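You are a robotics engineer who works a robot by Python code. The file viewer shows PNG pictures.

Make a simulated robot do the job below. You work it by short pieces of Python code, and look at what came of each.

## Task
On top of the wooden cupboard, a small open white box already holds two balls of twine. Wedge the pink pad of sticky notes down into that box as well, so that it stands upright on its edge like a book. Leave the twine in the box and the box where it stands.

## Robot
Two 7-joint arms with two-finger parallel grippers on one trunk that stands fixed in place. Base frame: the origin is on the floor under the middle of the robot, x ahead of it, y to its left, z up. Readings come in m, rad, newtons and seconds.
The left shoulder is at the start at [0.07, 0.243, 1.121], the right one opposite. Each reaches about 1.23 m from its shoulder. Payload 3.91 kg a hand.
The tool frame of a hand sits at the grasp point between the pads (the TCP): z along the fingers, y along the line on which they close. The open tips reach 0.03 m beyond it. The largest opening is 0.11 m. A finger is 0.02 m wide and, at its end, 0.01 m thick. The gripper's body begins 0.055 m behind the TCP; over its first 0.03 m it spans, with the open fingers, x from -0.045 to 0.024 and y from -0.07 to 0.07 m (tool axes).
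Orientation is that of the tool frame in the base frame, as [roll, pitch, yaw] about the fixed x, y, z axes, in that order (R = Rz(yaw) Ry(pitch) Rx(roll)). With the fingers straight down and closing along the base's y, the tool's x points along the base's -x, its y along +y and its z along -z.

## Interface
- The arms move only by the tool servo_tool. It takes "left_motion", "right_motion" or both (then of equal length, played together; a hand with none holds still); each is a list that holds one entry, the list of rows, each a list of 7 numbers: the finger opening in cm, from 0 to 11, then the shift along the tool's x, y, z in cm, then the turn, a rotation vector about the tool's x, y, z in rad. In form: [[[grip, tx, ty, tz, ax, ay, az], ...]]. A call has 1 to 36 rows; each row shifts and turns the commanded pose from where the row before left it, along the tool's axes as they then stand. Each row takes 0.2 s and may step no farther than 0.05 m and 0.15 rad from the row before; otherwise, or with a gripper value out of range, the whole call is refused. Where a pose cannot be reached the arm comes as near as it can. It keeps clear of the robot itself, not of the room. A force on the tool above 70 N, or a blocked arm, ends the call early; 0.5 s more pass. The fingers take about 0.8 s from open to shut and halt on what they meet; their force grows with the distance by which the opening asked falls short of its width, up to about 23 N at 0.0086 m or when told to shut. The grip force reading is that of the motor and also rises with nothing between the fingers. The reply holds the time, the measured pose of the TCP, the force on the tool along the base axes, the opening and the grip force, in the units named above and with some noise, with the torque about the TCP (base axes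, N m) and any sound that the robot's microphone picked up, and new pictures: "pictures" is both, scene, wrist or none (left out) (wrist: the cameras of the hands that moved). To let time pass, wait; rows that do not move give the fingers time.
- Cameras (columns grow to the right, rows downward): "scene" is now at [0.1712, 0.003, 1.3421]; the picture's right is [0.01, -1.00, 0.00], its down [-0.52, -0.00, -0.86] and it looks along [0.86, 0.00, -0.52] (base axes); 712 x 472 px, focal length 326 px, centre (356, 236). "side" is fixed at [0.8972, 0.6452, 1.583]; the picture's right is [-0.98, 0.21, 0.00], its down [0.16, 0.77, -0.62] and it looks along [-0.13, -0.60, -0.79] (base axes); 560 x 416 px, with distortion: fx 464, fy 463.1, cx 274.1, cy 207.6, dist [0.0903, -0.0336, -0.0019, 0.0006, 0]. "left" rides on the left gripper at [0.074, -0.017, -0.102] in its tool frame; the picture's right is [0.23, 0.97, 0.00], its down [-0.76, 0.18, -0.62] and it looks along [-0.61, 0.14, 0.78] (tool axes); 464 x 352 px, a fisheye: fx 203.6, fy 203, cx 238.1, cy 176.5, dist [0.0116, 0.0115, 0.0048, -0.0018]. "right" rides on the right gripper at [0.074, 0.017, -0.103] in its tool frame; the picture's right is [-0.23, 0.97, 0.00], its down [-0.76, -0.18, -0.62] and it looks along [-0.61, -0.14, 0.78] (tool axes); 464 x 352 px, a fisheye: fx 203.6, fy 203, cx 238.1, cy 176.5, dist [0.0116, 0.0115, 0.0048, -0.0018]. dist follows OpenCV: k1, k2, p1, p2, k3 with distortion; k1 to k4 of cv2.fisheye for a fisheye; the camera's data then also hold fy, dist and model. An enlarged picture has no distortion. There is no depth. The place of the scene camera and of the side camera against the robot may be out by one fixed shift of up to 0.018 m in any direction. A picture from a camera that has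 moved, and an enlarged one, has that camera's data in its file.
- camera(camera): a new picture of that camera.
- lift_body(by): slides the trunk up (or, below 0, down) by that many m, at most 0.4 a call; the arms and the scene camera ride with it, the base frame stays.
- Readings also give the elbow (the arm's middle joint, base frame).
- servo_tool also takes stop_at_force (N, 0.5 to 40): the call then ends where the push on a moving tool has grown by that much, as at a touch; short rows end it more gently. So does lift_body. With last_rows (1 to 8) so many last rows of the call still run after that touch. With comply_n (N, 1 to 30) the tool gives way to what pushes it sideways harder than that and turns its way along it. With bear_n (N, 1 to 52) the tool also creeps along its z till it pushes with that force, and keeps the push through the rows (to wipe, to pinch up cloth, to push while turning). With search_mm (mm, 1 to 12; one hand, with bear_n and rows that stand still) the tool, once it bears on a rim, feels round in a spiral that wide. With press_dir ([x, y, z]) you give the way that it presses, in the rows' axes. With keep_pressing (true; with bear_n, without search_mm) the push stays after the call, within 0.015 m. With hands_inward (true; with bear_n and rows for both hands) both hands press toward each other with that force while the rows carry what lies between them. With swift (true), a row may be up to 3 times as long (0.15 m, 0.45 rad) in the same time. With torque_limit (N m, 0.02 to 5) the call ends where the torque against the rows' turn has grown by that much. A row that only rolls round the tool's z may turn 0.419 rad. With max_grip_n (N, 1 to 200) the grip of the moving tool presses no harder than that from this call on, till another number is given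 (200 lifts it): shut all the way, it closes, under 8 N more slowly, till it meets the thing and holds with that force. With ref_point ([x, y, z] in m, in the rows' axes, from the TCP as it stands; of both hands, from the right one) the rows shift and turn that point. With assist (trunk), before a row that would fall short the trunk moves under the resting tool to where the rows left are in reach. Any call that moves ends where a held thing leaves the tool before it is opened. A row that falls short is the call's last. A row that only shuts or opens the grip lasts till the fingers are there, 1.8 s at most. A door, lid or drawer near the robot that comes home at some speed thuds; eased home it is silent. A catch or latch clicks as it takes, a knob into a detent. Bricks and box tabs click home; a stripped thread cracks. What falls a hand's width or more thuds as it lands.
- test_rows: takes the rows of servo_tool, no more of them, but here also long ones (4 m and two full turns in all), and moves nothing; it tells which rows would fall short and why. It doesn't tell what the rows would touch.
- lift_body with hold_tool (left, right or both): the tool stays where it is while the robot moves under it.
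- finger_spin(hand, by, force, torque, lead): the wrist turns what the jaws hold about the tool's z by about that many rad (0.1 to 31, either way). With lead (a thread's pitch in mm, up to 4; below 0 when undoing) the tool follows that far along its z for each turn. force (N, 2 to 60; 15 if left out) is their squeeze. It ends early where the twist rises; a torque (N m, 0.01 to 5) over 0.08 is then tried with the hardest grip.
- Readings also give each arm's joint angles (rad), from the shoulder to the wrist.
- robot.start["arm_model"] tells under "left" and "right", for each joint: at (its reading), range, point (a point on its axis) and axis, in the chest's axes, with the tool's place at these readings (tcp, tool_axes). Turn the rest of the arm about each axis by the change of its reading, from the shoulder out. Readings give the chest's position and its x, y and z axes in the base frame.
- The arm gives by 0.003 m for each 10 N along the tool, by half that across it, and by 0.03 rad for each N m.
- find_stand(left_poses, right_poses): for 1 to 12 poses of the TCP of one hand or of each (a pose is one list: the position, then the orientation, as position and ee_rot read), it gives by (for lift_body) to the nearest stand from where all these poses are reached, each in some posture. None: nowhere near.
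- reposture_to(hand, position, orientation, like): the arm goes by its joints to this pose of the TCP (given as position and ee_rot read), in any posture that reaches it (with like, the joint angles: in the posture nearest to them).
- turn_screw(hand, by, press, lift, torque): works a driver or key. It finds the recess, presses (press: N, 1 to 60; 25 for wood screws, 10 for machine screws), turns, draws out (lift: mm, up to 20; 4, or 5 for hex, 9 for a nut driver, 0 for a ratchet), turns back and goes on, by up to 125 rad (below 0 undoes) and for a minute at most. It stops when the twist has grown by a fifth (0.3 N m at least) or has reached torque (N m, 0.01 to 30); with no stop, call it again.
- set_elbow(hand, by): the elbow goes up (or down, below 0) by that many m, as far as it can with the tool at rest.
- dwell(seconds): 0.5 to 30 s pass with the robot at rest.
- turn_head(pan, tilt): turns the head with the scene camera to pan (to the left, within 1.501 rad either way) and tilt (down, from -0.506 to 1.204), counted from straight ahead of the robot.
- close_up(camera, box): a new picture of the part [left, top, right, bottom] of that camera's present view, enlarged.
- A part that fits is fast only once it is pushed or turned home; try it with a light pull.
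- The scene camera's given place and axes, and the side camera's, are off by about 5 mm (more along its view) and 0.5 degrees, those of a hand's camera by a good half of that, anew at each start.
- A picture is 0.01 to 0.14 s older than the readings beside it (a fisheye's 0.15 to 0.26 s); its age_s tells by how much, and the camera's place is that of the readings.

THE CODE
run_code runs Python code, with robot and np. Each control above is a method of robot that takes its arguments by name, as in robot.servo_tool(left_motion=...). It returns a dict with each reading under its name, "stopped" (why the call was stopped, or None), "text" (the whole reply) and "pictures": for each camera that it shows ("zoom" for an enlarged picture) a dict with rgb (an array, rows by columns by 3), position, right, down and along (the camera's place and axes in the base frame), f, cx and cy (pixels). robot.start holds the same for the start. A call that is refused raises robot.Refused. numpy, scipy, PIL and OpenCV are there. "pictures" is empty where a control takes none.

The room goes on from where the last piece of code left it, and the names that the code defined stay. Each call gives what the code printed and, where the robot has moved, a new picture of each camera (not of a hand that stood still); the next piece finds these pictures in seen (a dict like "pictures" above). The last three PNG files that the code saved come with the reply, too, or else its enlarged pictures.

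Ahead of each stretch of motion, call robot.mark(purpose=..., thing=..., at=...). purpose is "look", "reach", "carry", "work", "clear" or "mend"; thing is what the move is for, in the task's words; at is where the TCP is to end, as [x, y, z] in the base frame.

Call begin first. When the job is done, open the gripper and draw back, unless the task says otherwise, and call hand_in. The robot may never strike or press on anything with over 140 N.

Request:
begin()

```text
The code runs in /workdir/runs/start0.
time_s: 0.0
left_position: [0.6483, 0.378, 1.1246]
left_ee_rot: [-3.14, -0.002, -3.141]
left_wrist_force: [0.8, -0.3, 0.4]
left_wrist_torque: [0.0, 0.01, 0.0]
left_finger_gap: 0.11
left_grasp_force: 0.1
left_joint angles: [1.426, 1.11, -0.976, 2.021, 1.716, -2.012, 0.923]
left_elbow: [0.3396, 0.7146, 1.1028]
right_position: [0.7115, -0.1191, 1.081]
right_ee_rot: [-3.14, -0.001, -3.141]
right_wrist_force: [0.0, -0.2, 0.0]
right_wrist_torque: [-0.01, 0.0, 0.0]
right_finger_gap: 0.11
right_grasp_force: 0.1
right_joint angles: [1.401, 0.632, -1.045, 1.911, 1.571, -2.014, 1.243]
right_elbow: [0.5233, -0.5369, 1.0629]
trunk travel left (down, up): [-0.566, 0.374]
chest position: [0.0104, 0.0034, 1.1209]
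chest axes: [[1.0, -0.0004, -0.0093], [0.0004, 1.0, -0.0018], [0.0093, 0.0018, 1.0]]
head pan, tilt: [0.007, 0.534]
at 0 s; pictures: scene, right, left, side
```

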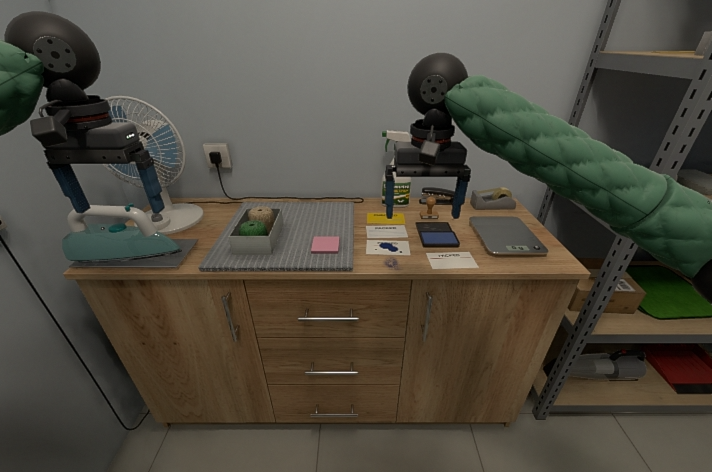

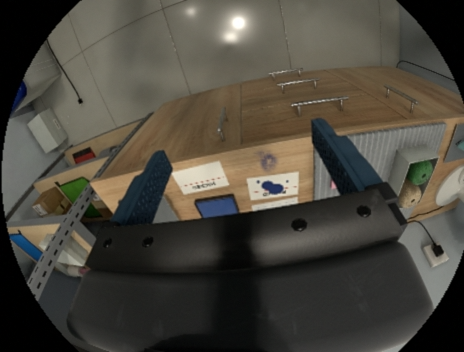

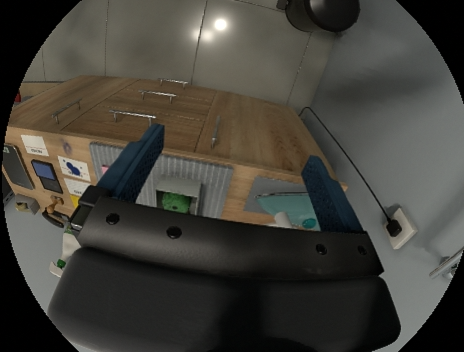

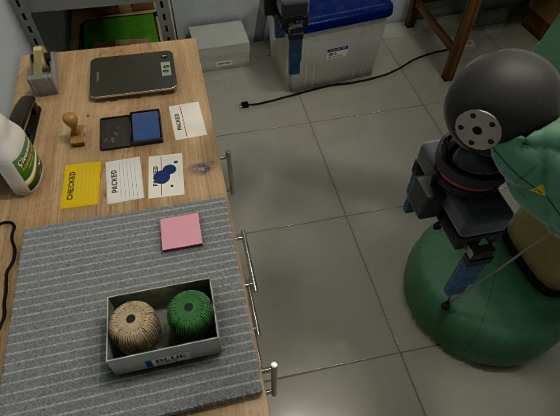

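```python
import cv2
from PIL import Image
print(robot.start.keys())
print(robot.start['arm_model'])
for k,p in robot.start['pictures'].items():
    print(k,{a:b for a,b in p.items() if a!='rgb'})
z1=robot.close_up(camera='side',box=[90,260,240,390])
z2=robot.close_up(camera='scene',box=[215,190,355,280])
z3=robot.close_up(camera='side',box=[140,195,225,265])
for i,z in enumerate([z1,z2,z3]):
    print(z['text'])
    p=z['pictures']['zoom']; print({a:b for a,b in p.items() if a!='rgb'},p['rgb'].shape)
    Image.fromarray(p['rgb']).save(f'z{i}.png')
```

```text
dict_keys(['stopped', 'text', 'time_s', 'left_position', 'left_ee_rot', 'left_wrist_force', 'left_wrist_torque', 'left_finger_gap', 'left_grasp_force', 'left_joint angles', 'left_elbow', 'right_position', 'right_ee_rot', 'right_wrist_force', 'right_wrist_torque', 'right_finger_gap', 'right_grasp_force', 'right_joint angles', 'right_elbow', 'trunk travel left (down, up)', 'chest position', 'chest axes', 'head pan, tilt', 'pictures', 'arm_model'])
{'left': {'at': [1.42593, 1.10968, -0.97634, 2.02196, 1.71531, -2.01149, 0.92345], 'range': [[-1.15192, 2.96706], [-0.40143, 2.56563], [-2.56563, 2.56563], [0.03491, 2.51327], [-2.86234, 2.86234], [-2.00713, 2.00713], [-3.00197, 3.00197]], 'point': [[0.0596, 0.1539, 0.0016], [0.0596, 0.2405, 0.0017], [0.1311, 0.3858, -0.0078], [0.3281, 0.7112, -0.0131], [0.4418, 0.6196, 0.0616], [0.6243, 0.3742, 0.2089], [0.6253, 0.3744, 0.1539]], 'axis': [[0.0, -1.0, -0.0018], [0.1353, -0.0017, 0.9908], [-0.4409, -0.8957, 0.0586], [0.3849, -0.2476, -0.8891], [-0.5375, 0.723, -0.434], [-0.7979, -0.6026, -0.0156], [-0.0174, -0.0028, 0.9998]], 'slides': [False, False, False, False, False, False, False], 'tcp': [0.6276, 0.3747, 0.019], 'tool_axes': [[-0.9998, 0.0006, -0.0174], [0.0005, 1.0, 0.0028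], [0.0174, 0.0028, -0.9998]]}, 'right': {'at': [1.40115, 0.63146, -1.04458, 1.91183, 1.5708, -2.01324, 1.24198], 'range': [[-1.15192, 2.96706], [-0.40143, 2.56563], [-2.56563, 2.56563], [0.03491, 2.51327], [-2.86234, 2.86234], [-2.00713, 2.00713], [-3.00197, 3.00197]], 'point': [[0.0596, -0.1578, 0.001], [0.0596, -0.2445, 0.0009], [0.1889, -0.3402, -0.0202], [0.5122, -0.5377, -0.054], [0.5927, -0.4132, 0.0161], [0.6891, -0.1231, 0.1638], [0.6901, -0.123, 0.1088]], 'axis': [[0.0, -1.0, -0.0018], [-0.1597, 0.0017, -0.9872], [0.7968, -0.59, -0.13], [-0.1545, -0.407, 0.9003], [0.284, 0.8545, 0.435], [0.9463, -0.3228, 0.0164], [0.018, 0.0019, -0.9998]], 'slides': [False, False, False, False, False, False, False], 'tcp': [0.6925, -0.1228, -0.0262], 'tool_axes': [[-0.9998, -0.0001, -0.018], [-0.0001, 1.0, 0.0019], [0.018, 0.0019, -0.9998]]}}
scene {'position': array([0.1712, 0.003 , 1.3421]), 'right': array([ 0.0068, -1.    ,  0.0017]), 'down': array([-0.5176, -0.0049, -0.8556]), 'along': array([ 0.8556,  0.0049, -0.5176]), 'f': 326.0, 'cx': 356.0, 'cy': 236.0, 'age_s': 0.039}
right {'position': array([ 0.639 , -0.1026,  1.1822]), 'right': array([ 2.291e-01,  9.734e-01, -4.000e-04]), 'down': array([ 0.7615, -0.1789,  0.623 ]), 'along': array([ 0.6063, -0.1431, -0.7823]), 'f': 203.6, 'cx': 238.1, 'cy': 176.5, 'fy': 203.0, 'dist': array([ 0.0116,  0.0115,  0.0048, -0.0018]), 'model': 'fisheye', 'age_s': 0.22}
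left {'position': array([0.5756, 0.3615, 1.2274]), 'right': array([-0.2266,  0.974 , -0.0012]), 'down': array([0.7623, 0.1781, 0.6222]), 'along': array([ 0.6063,  0.1401, -0.7828]), 'f': 203.6, 'cx': 238.1, 'cy': 176.5, 'fy': 203.0, 'dist': array([ 0.0116,  0.0115,  0.0048, -0.0018]), 'model': 'fisheye', 'age_s': 0.216}
side {'position': array([0.8972, 0.6452, 1.583 ]), 'right': array([-0.9784,  0.2066,  0.    ]), 'down': array([ 0.1627,  0.7704, -0.6165]), 'along': array([-0.1274, -0.6032, -0.7873]), 'f': 464.0, 'cx': 274.1, 'cy': 207.6, 'fy': 463.1, 'dist': array([ 0.0903, -0.0336, -0.0019,  0.0006,  0.    ]), 'model': 'radial', 'age_s': 0.039}
3.21 times; it has an f, cx and cy of its own
{'position': array([0.8972, 0.6452, 1.583 ]), 'right': array([-0.9784,  0.2066,  0.    ]), 'down': array([ 0.1627,  0.7704, -0.6165]), 'along': array([-0.1274, -0.6032, -0.7873]), 'f': 1489.7, 'cx': 625.8, 'cy': -166.9, 'age_s': 0.039} (414, 560, 3)
5.09 times; it has an f, cx and cy of its own
{'position': array([0.1712, 0.003 , 1.3421]), 'right': array([ 0.0068, -1.    ,  0.0017]), 'down': array([-0.5176, -0.0049, -0.8556]), 'along': array([ 0.8556,  0.0049, -0.5176]), 'f': 1657.9, 'cx': 717.1, 'cy': 241.1, 'age_s': 0.039} (472, 712, 3)
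5.91 times; it has an f, cx and cy of its own
{'position': array([0.8972, 0.6452, 1.583 ]), 'right': array([-0.9784,  0.2066,  0.    ]), 'down': array([ 0.1627,  0.7704, -0.6165]), 'along': array([-0.1274, -0.6032, -0.7873]), 'f': 2740.4, 'cx': 818.0, 'cy': 74.3, 'age_s': 0.039} (414, 560, 3)
at 0 s; pictures: z0.png, z1.png, z2.png
```

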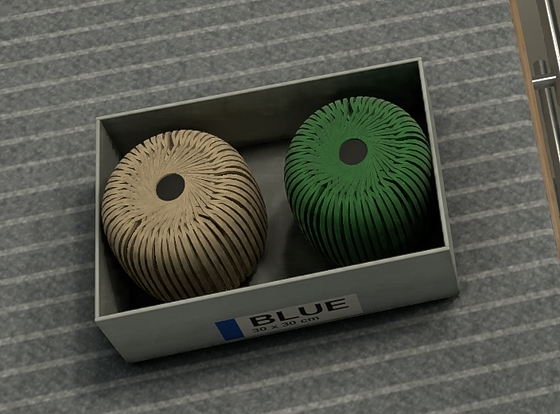

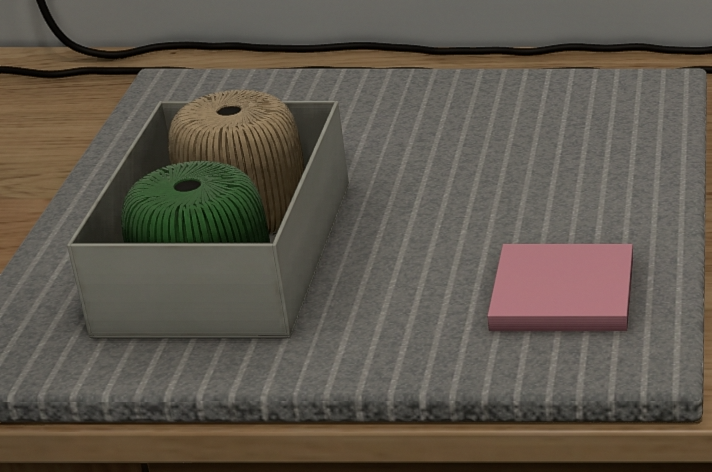

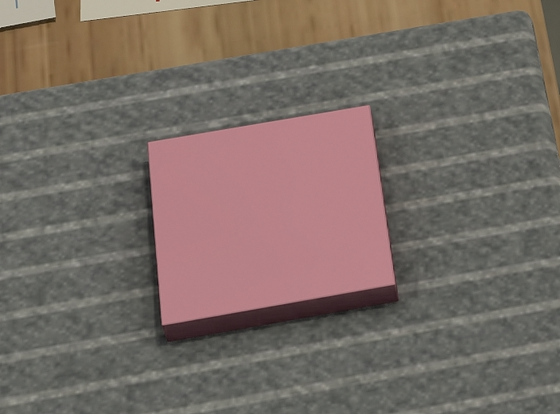

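```python
Zb=z1['pictures']['zoom']; Zs=z2['pictures']['zoom']; Zp=z3['pictures']['zoom']
def ray(p,uv):
    u,v=uv
    if p.get('model')=='fisheye':
        K=np.array([[p['f'],0,p['cx']],[0,p['fy'],p['cy']],[0,0,1.]])
        x,y=cv2.fisheye.undistortPoints(np.array([[[u,v]]],float),K,np.array(p['dist']))[0,0]
    elif p.get('model')=='radial':
        K=np.array([[p['f'],0,p['cx']],[0,p['fy'],p['cy']],[0,0,1.]])
        x,y=cv2.undistortPoints(np.array([[[u,v]]],float),K,np.array(p['dist']))[0,0]
    else:
        x=(u-p['cx'])/p['f']; y=(v-p['cy'])/p.get('fy',p['f'])
    d=np.array(p['along'])+x*np.array(p['right'])+y*np.array(p['down'])
    return np.array(p['position']),d/np.linalg.norm(d)
def proj(p,X):
    X=np.atleast_2d(X)-np.array(p['position'])
    c=np.stack([X@p['right'],X@p['down'],X@p['along']],1)
    K=np.array([[p['f'],0,p['cx']],[0,p.get('fy',p['f']),p['cy']],[0,0,1.]])
    if p.get('model')=='fisheye':
        return cv2.fisheye.projectPoints(c[None],np.zeros(3),np.zeros(3),K,np.array(p['dist']))[0].reshape(-1,2)
    d=np.array(p['dist']) if p.get('model')=='radial' else np.zeros(5)
    return cv2.projectPoints(c,np.zeros(3),np.zeros(3),K,d)[0].reshape(-1,2)
def tri(*obs):
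    A=np.zeros((3,3));b=np.zeros(3);rs=[ray(p,uv) for p,uv in obs]
    for o,d in rs:
        M=np.eye(3)-np.outer(d,d);A+=M;b+=M@o
    X=np.linalg.solve(A,b)
    return X,[np.linalg.norm(np.cross(X-o,d)) for o,d in rs]
def onz(p,uv,z):
    o,d=ray(p,uv);return o+d*(z-o[2])/d[2]
np.set_printoptions(precision=4,suppress=True,linewidth=150)
for n,a,b in [('FL',(503,244),(162,324)),('FR',(632,244),(148,142)),('NR',(627,316),(370,106)),('NL',(488,316),(395,284)),('NLb',(489,330),(398,300))]:
    print('pad',n,*tri((Zs,a),(Zp,b)))
for n,a,b in [('FL',(161,102),(96,319)),('FR',(338,102),(97,118)),('NR',(274,244),(421,58)),('NL',(70,244),(448,247)),('NLb',(90,336),(459,296)),('tan',(229,110),(170,187)),('green',(187,185),(353,151))]:
    print('box',n,*tri((Zs,a),(Zb,b)))
```

```text
pad FL [1.0038 0.1322 0.8372] [np.float64(0.0018661087924715552), np.float64(0.0018661087924717863)]
pad FR [1.0042 0.0568 0.8371] [np.float64(0.0013592004974229965), np.float64(0.0013592004974228784)]
pad NR [0.9291 0.056  0.8361] [np.float64(0.0010762701417527723), np.float64(0.0010762701417526294)]
pad NL [0.9286 0.1317 0.8365] [np.float64(0.001780934876264605), np.float64(0.001780934876264878)]
pad NLb [0.9287 0.1318 0.8272] [np.float64(0.0018216567354109776), np.float64(0.001821656735410959)]
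box FL [1.0879 0.3487 0.8878] [np.float64(0.002855959779579021), np.float64(0.0028559597795789014)]
box FR [1.0889 0.2406 0.8874] [np.float64(0.0020069340952964705), np.float64(0.002006934095296449)]
box NR [0.921  0.2402 0.8871] [np.float64(0.0023204674842409517), np.float64(0.0023204674842408884)]
box NL [0.9206 0.3475 0.8871] [np.float64(0.003034334715480116), np.float64(0.0030343347154801656)]
box NLb [0.9209 0.3489 0.8275] [np.float64(0.002644286003279371), np.float64(0.002644286003279527)]
box tan [1.0494 0.295  0.9017] [np.float64(0.0025141758090755383), np.float64(0.0025141758090755336)]
box green [0.9597 0.2944 0.9013] [np.float64(0.0029028728455512583), np.float64(0.002902872845551226)]
at 0 s; pictures: none, as the robot has not moved
```

```python
def cu(cam,box,name=None):
    z=robot.close_up(camera=cam,box=box); p=z['pictures']['zoom']
    if name: Image.fromarray(p['rgb']).save(name)
    return p
A=cu('scene',[365,135,495,225],'a.png')
B=cu('scene',[20,105,190,225],'b.png')
C=cu('side',[390,170,540,310],'c.png')
```

```text
at 0 s; pictures: a.png, b.png, c.png
```

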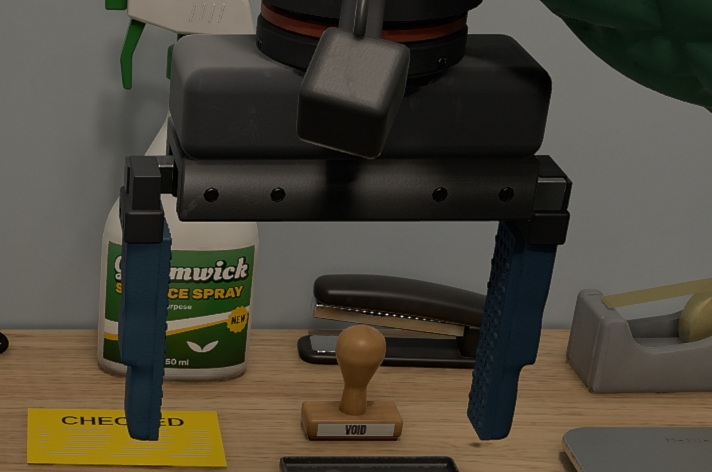

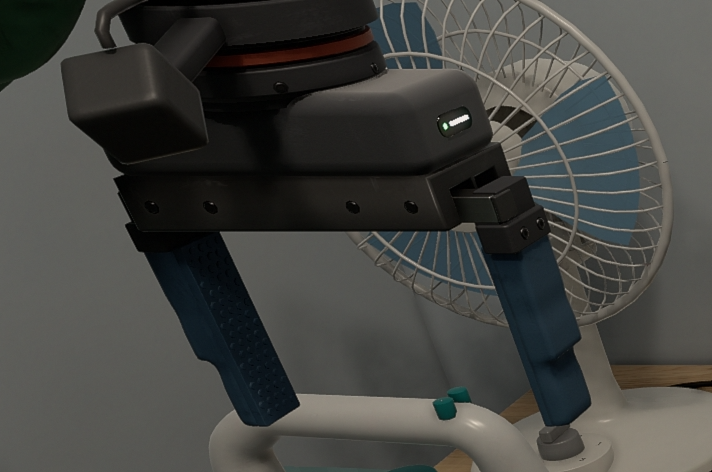

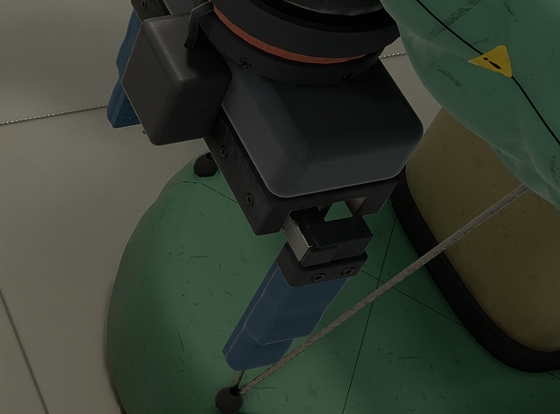

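```python
from scipy.spatial.transform import Rotation as Rot
def pose(r,h):
    return np.array(r[h+'_position']),Rot.from_euler('xyz',r[h+'_ee_rot']).as_matrix()
def boxedges(lo,hi):
    import itertools
    c=np.array(list(itertools.product(*zip(lo,hi))))
    return [(c[i],c[j]) for i in range(8) for j in range(i) if bin(i^j).count('1')==1]
def hand_edges(P,R,gap,cam_y=-0.017):
    E=boxedges([-.01,gap/2,-.045],[.01,gap/2+.01,.03])+boxedges([-.01,-gap/2-.01,-.045],[.01,-gap/2,.03])+boxedges([-.045,-.07,-.085],[.024,.07,-.055])+boxedges([.072,cam_y-.002,-.104],[.076,cam_y+.002,-.1])
    return [(P+R@a,P+R@b) for a,b in E]
def draw(p,E,name,s=2,shift=np.zeros(3),gamma=0.7,col=(255,255,0)):
    im=(255*(p['rgb']/255.)**gamma).astype(np.uint8)
    im=cv2.resize(im,None,fx=s,fy=s,interpolation=cv2.INTER_CUBIC)
    for a,b in E:
        q=proj(p,np.linspace(a,b,6)-shift); q=((q+0.5)*s-0.5)
        cv2.polylines(im,[np.round(q*16).astype(np.int32)],False,col,1,cv2.LINE_AA,4)
    Image.fromarray(im).save(name)
PL,RL=pose(robot.start,'left');PR,RR=pose(robot.start,'right')
draw(A,hand_edges(PR,RR,.11,.017),'a.png');draw(B,hand_edges(PL,RL,.11),'b.png');draw(C,hand_edges(PL,RL,.11),'c.png')
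```

```text
at 0 s; pictures: a.png, b.png, c.png
```

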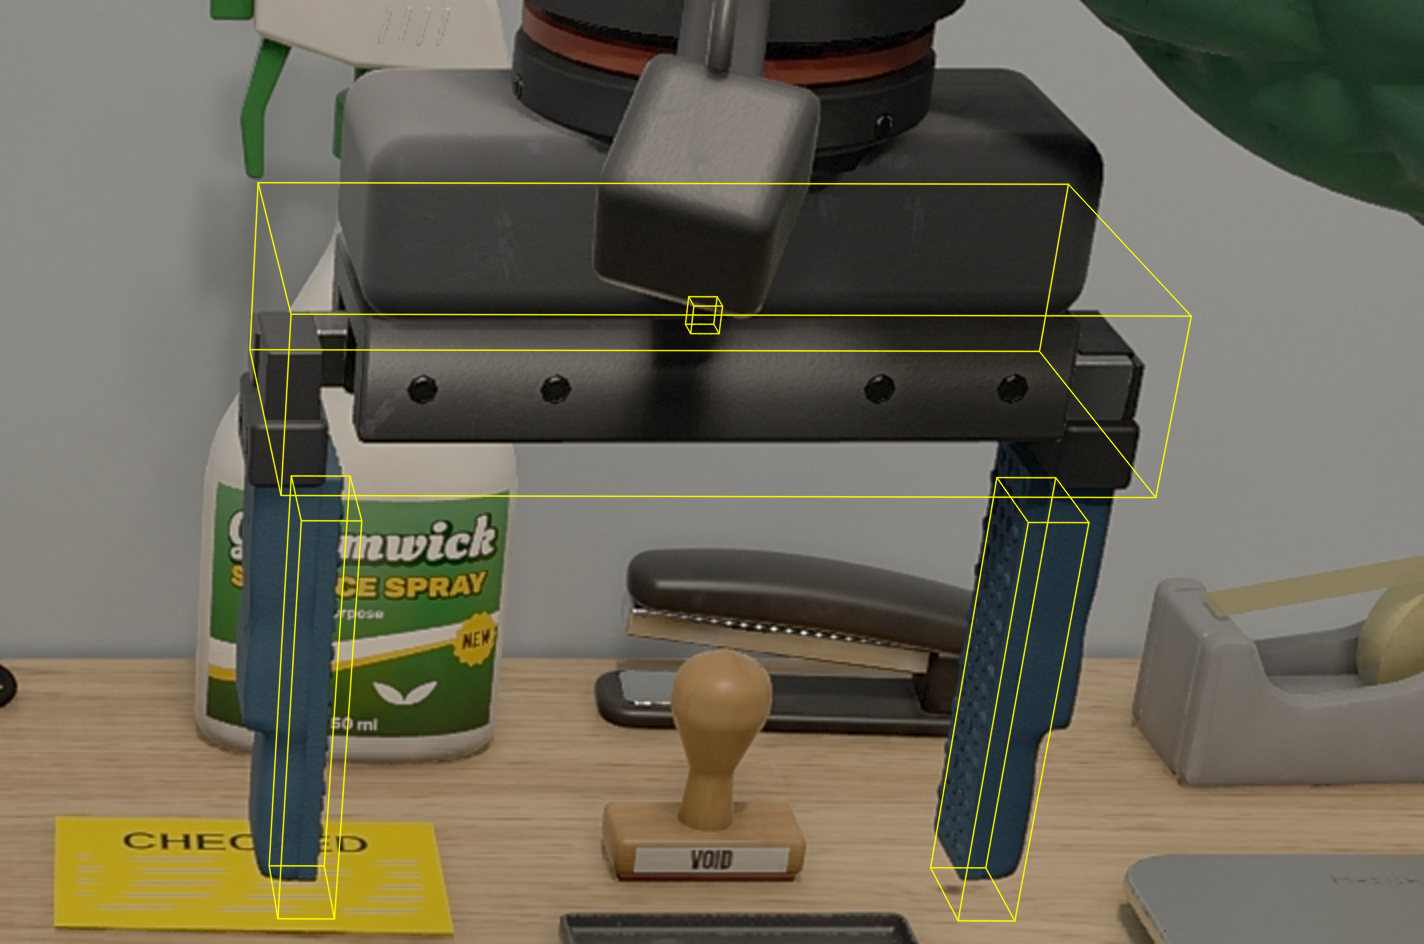

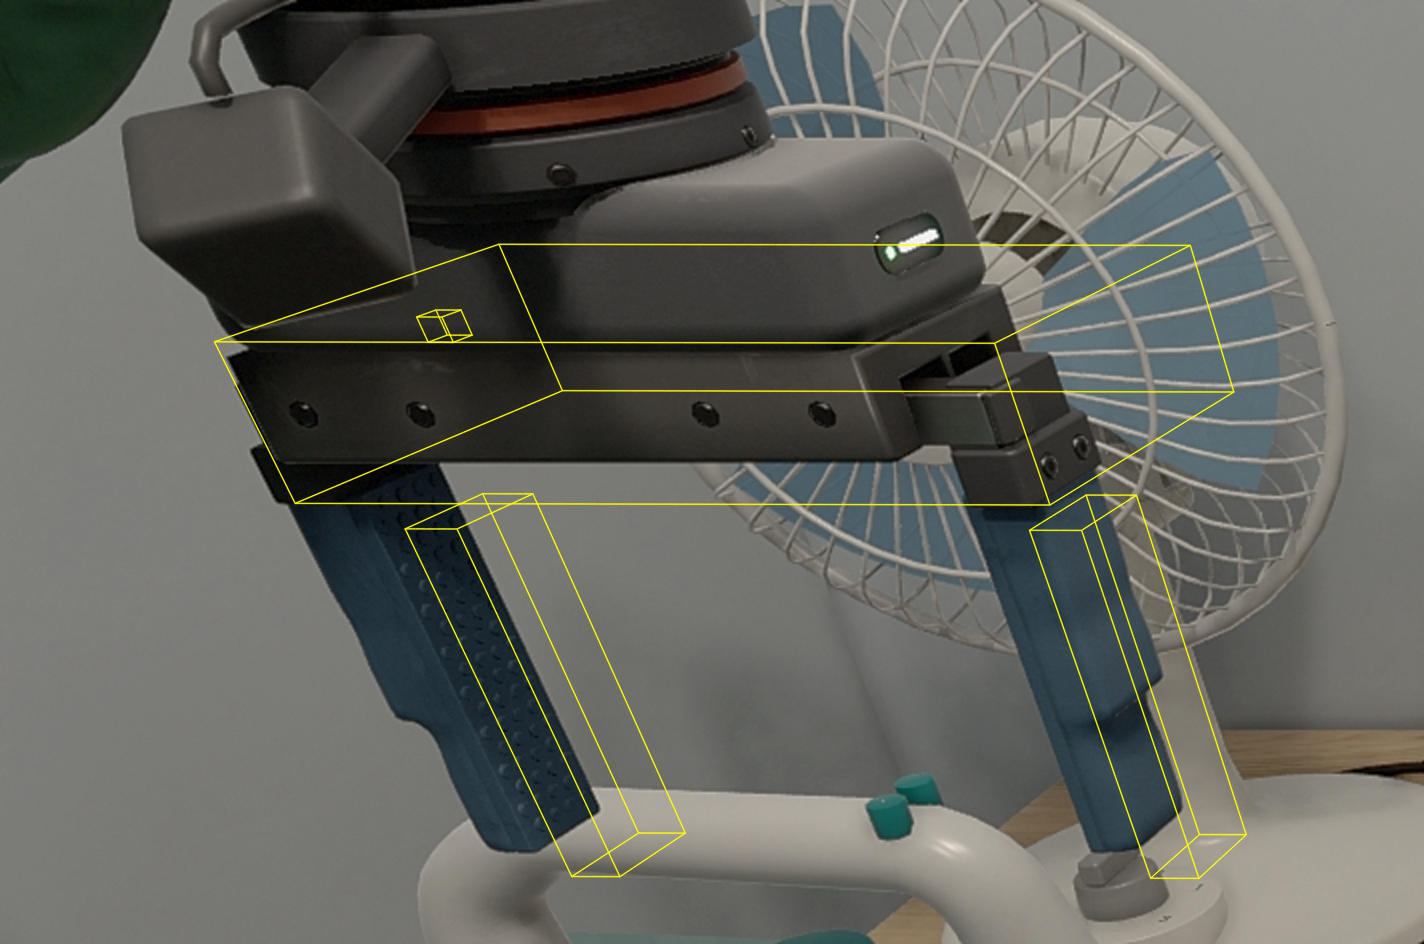

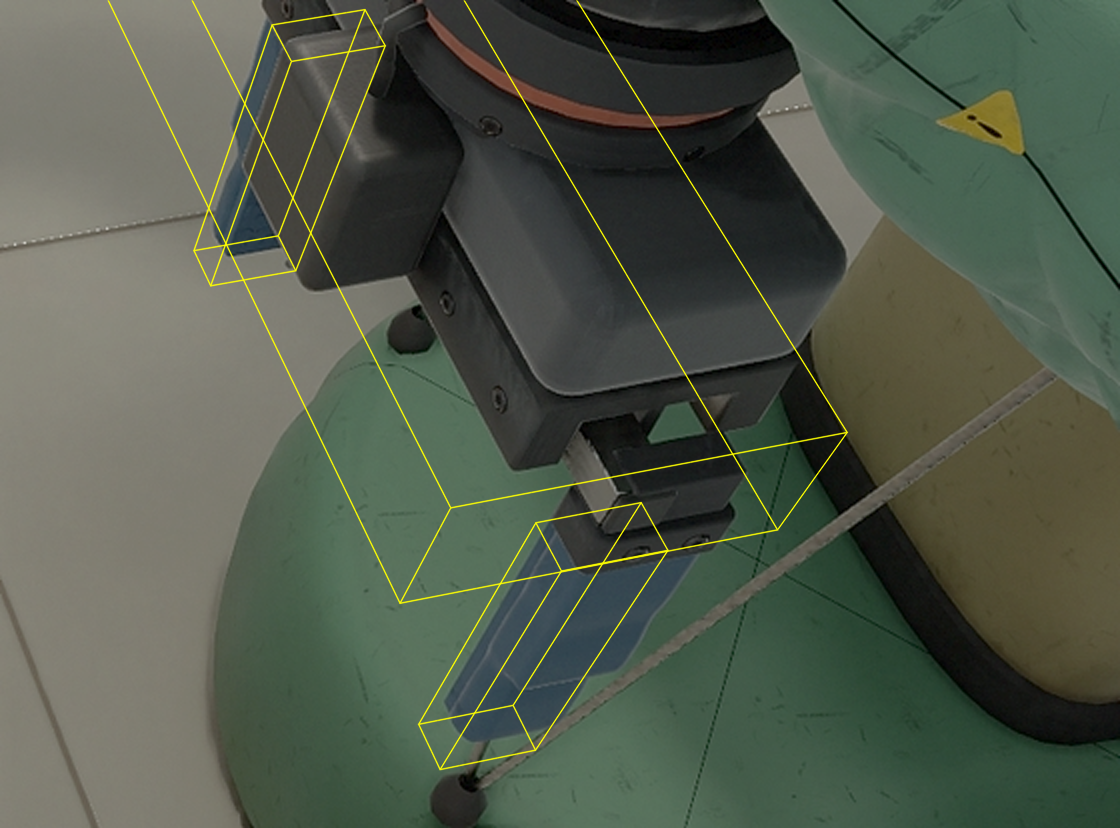

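```python
def show(p,name,s=2,gamma=0.7): draw(p,[],name,s=s,gamma=gamma)
L1=cu('left',[80,110,250,245]); R1=cu('right',[290,105,455,240]); R2=cu('right',[90,130,310,260])
show(L1,'a.png',3);show(R1,'b.png',3);show(R2,'c.png',3)
print(L1['rgb'].shape,L1['f'],R1['f'],R2['f'])
```

```text
(464, 464, 3) 432.5 301.5 348.7
at 0 s; pictures: a.png, b.png, c.png
```

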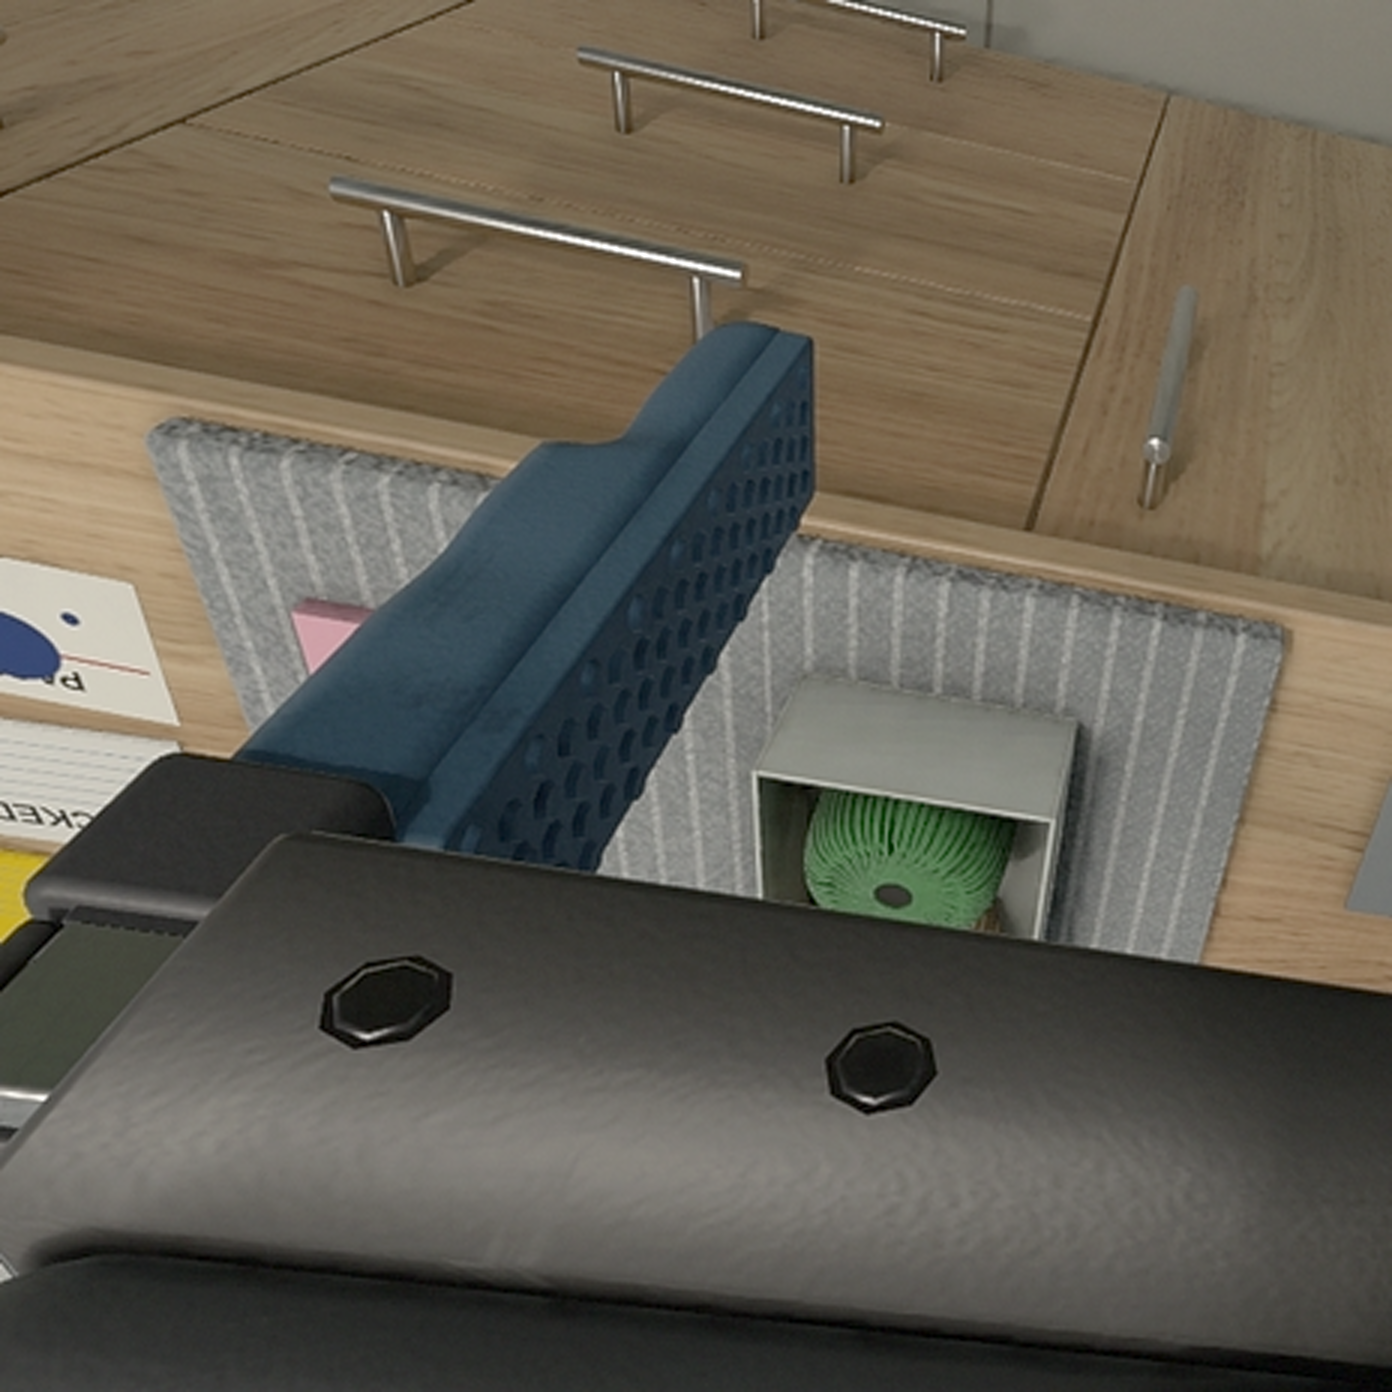

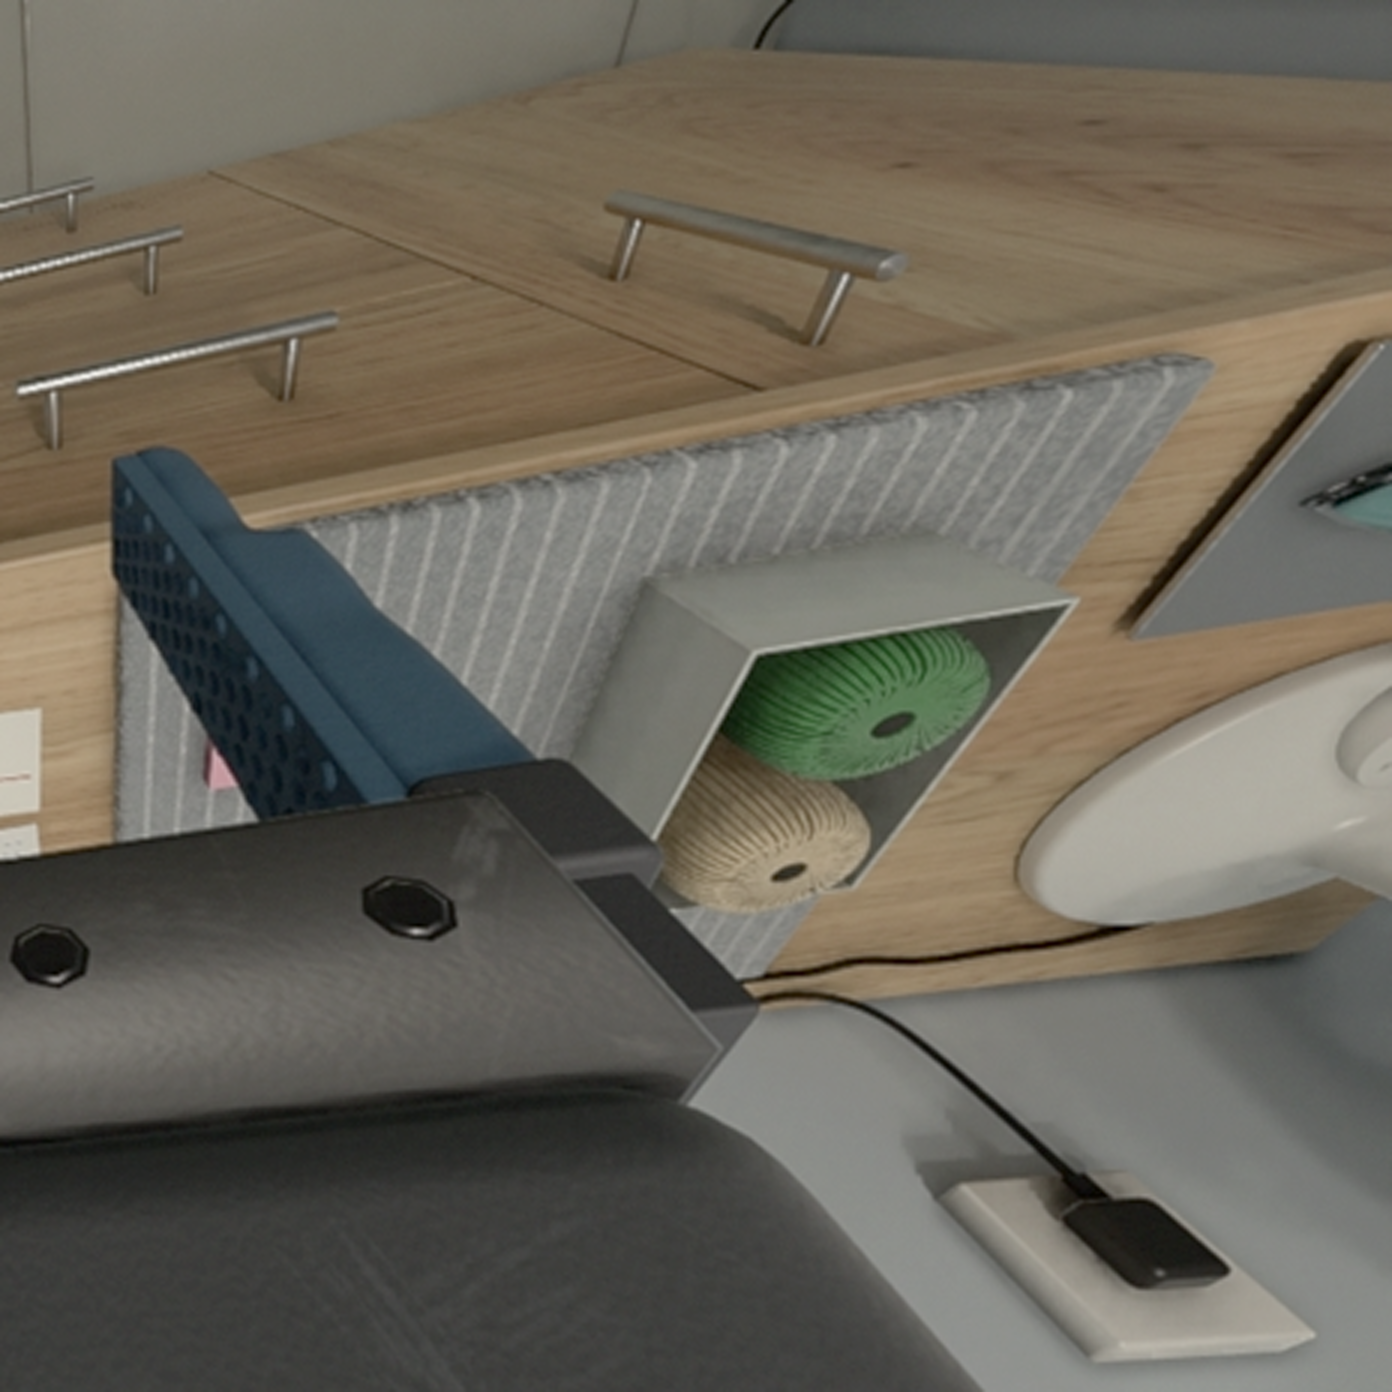

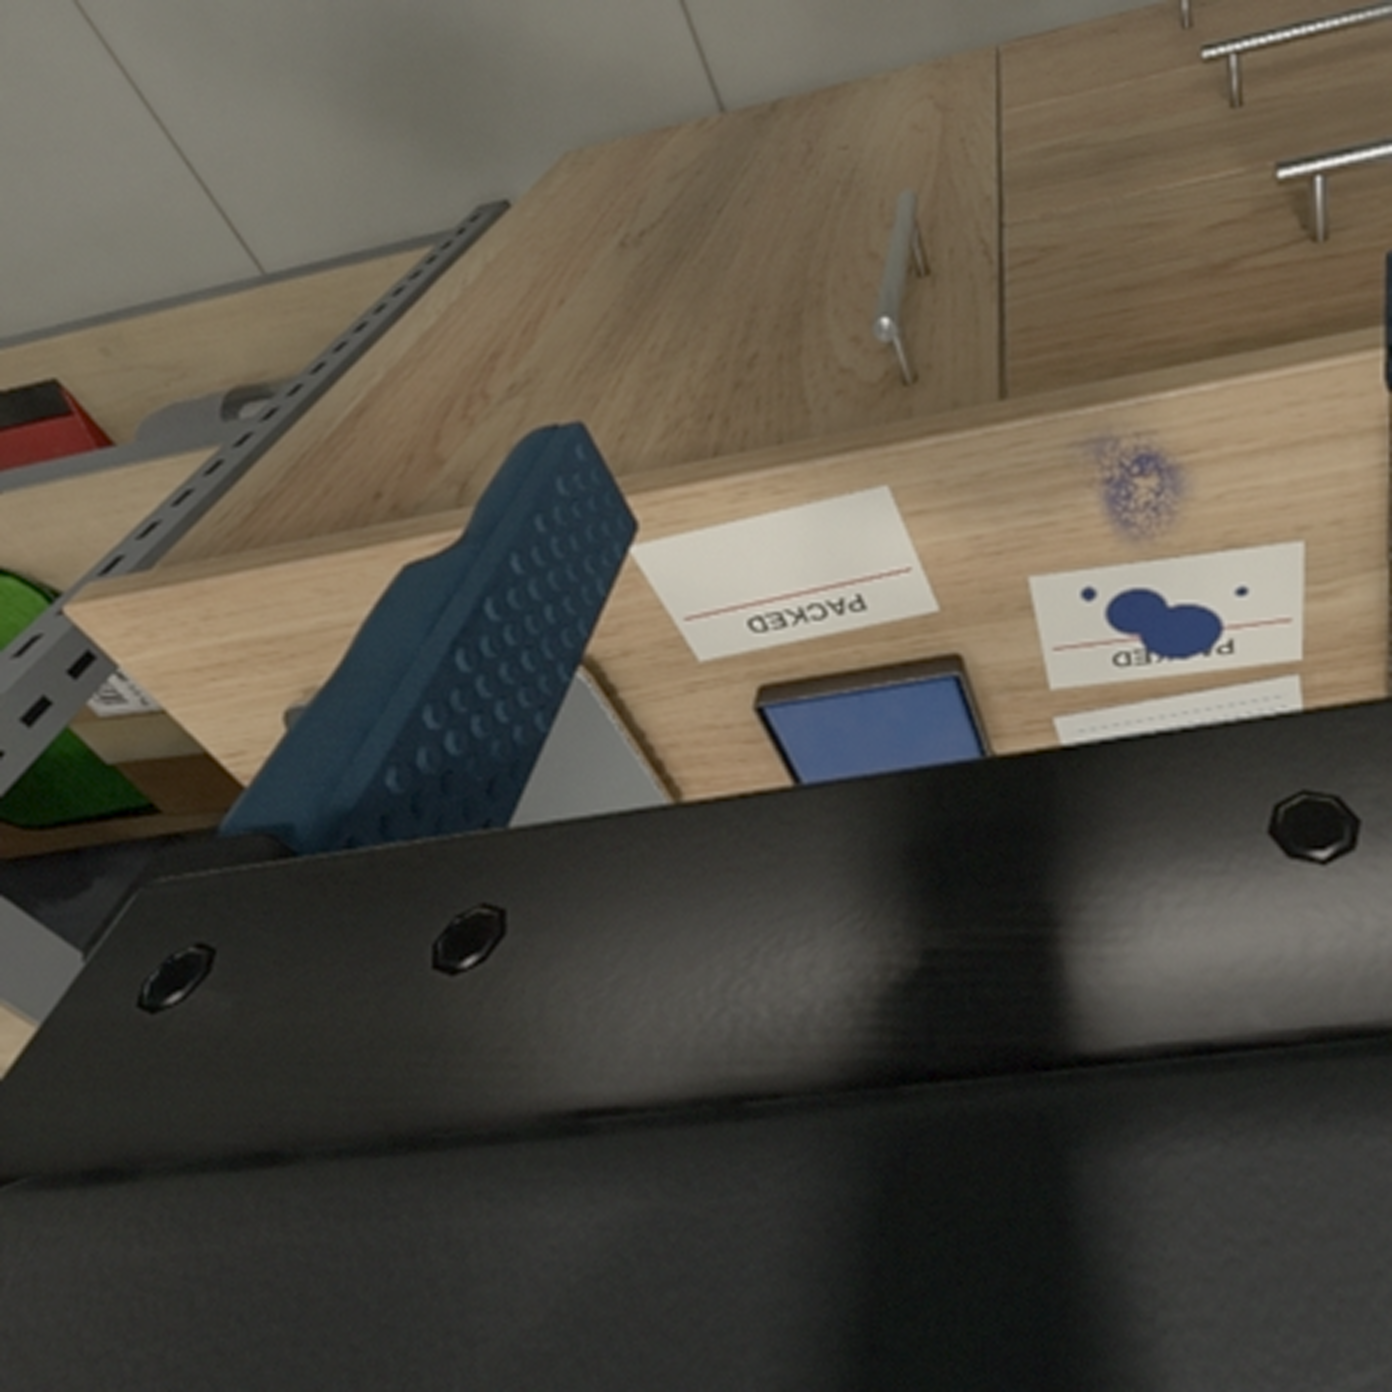

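```python
S1=cu('side',[98,270,232,380]); S2=cu('scene',[220,198,300,260]); S3=cu('side',[50,90,280,260])
show(S1,'a.png',3);show(S2,'b.png',2);show(S3,'c.png',3)
```

```text
at 0 s; pictures: a.png, b.png, c.png
```

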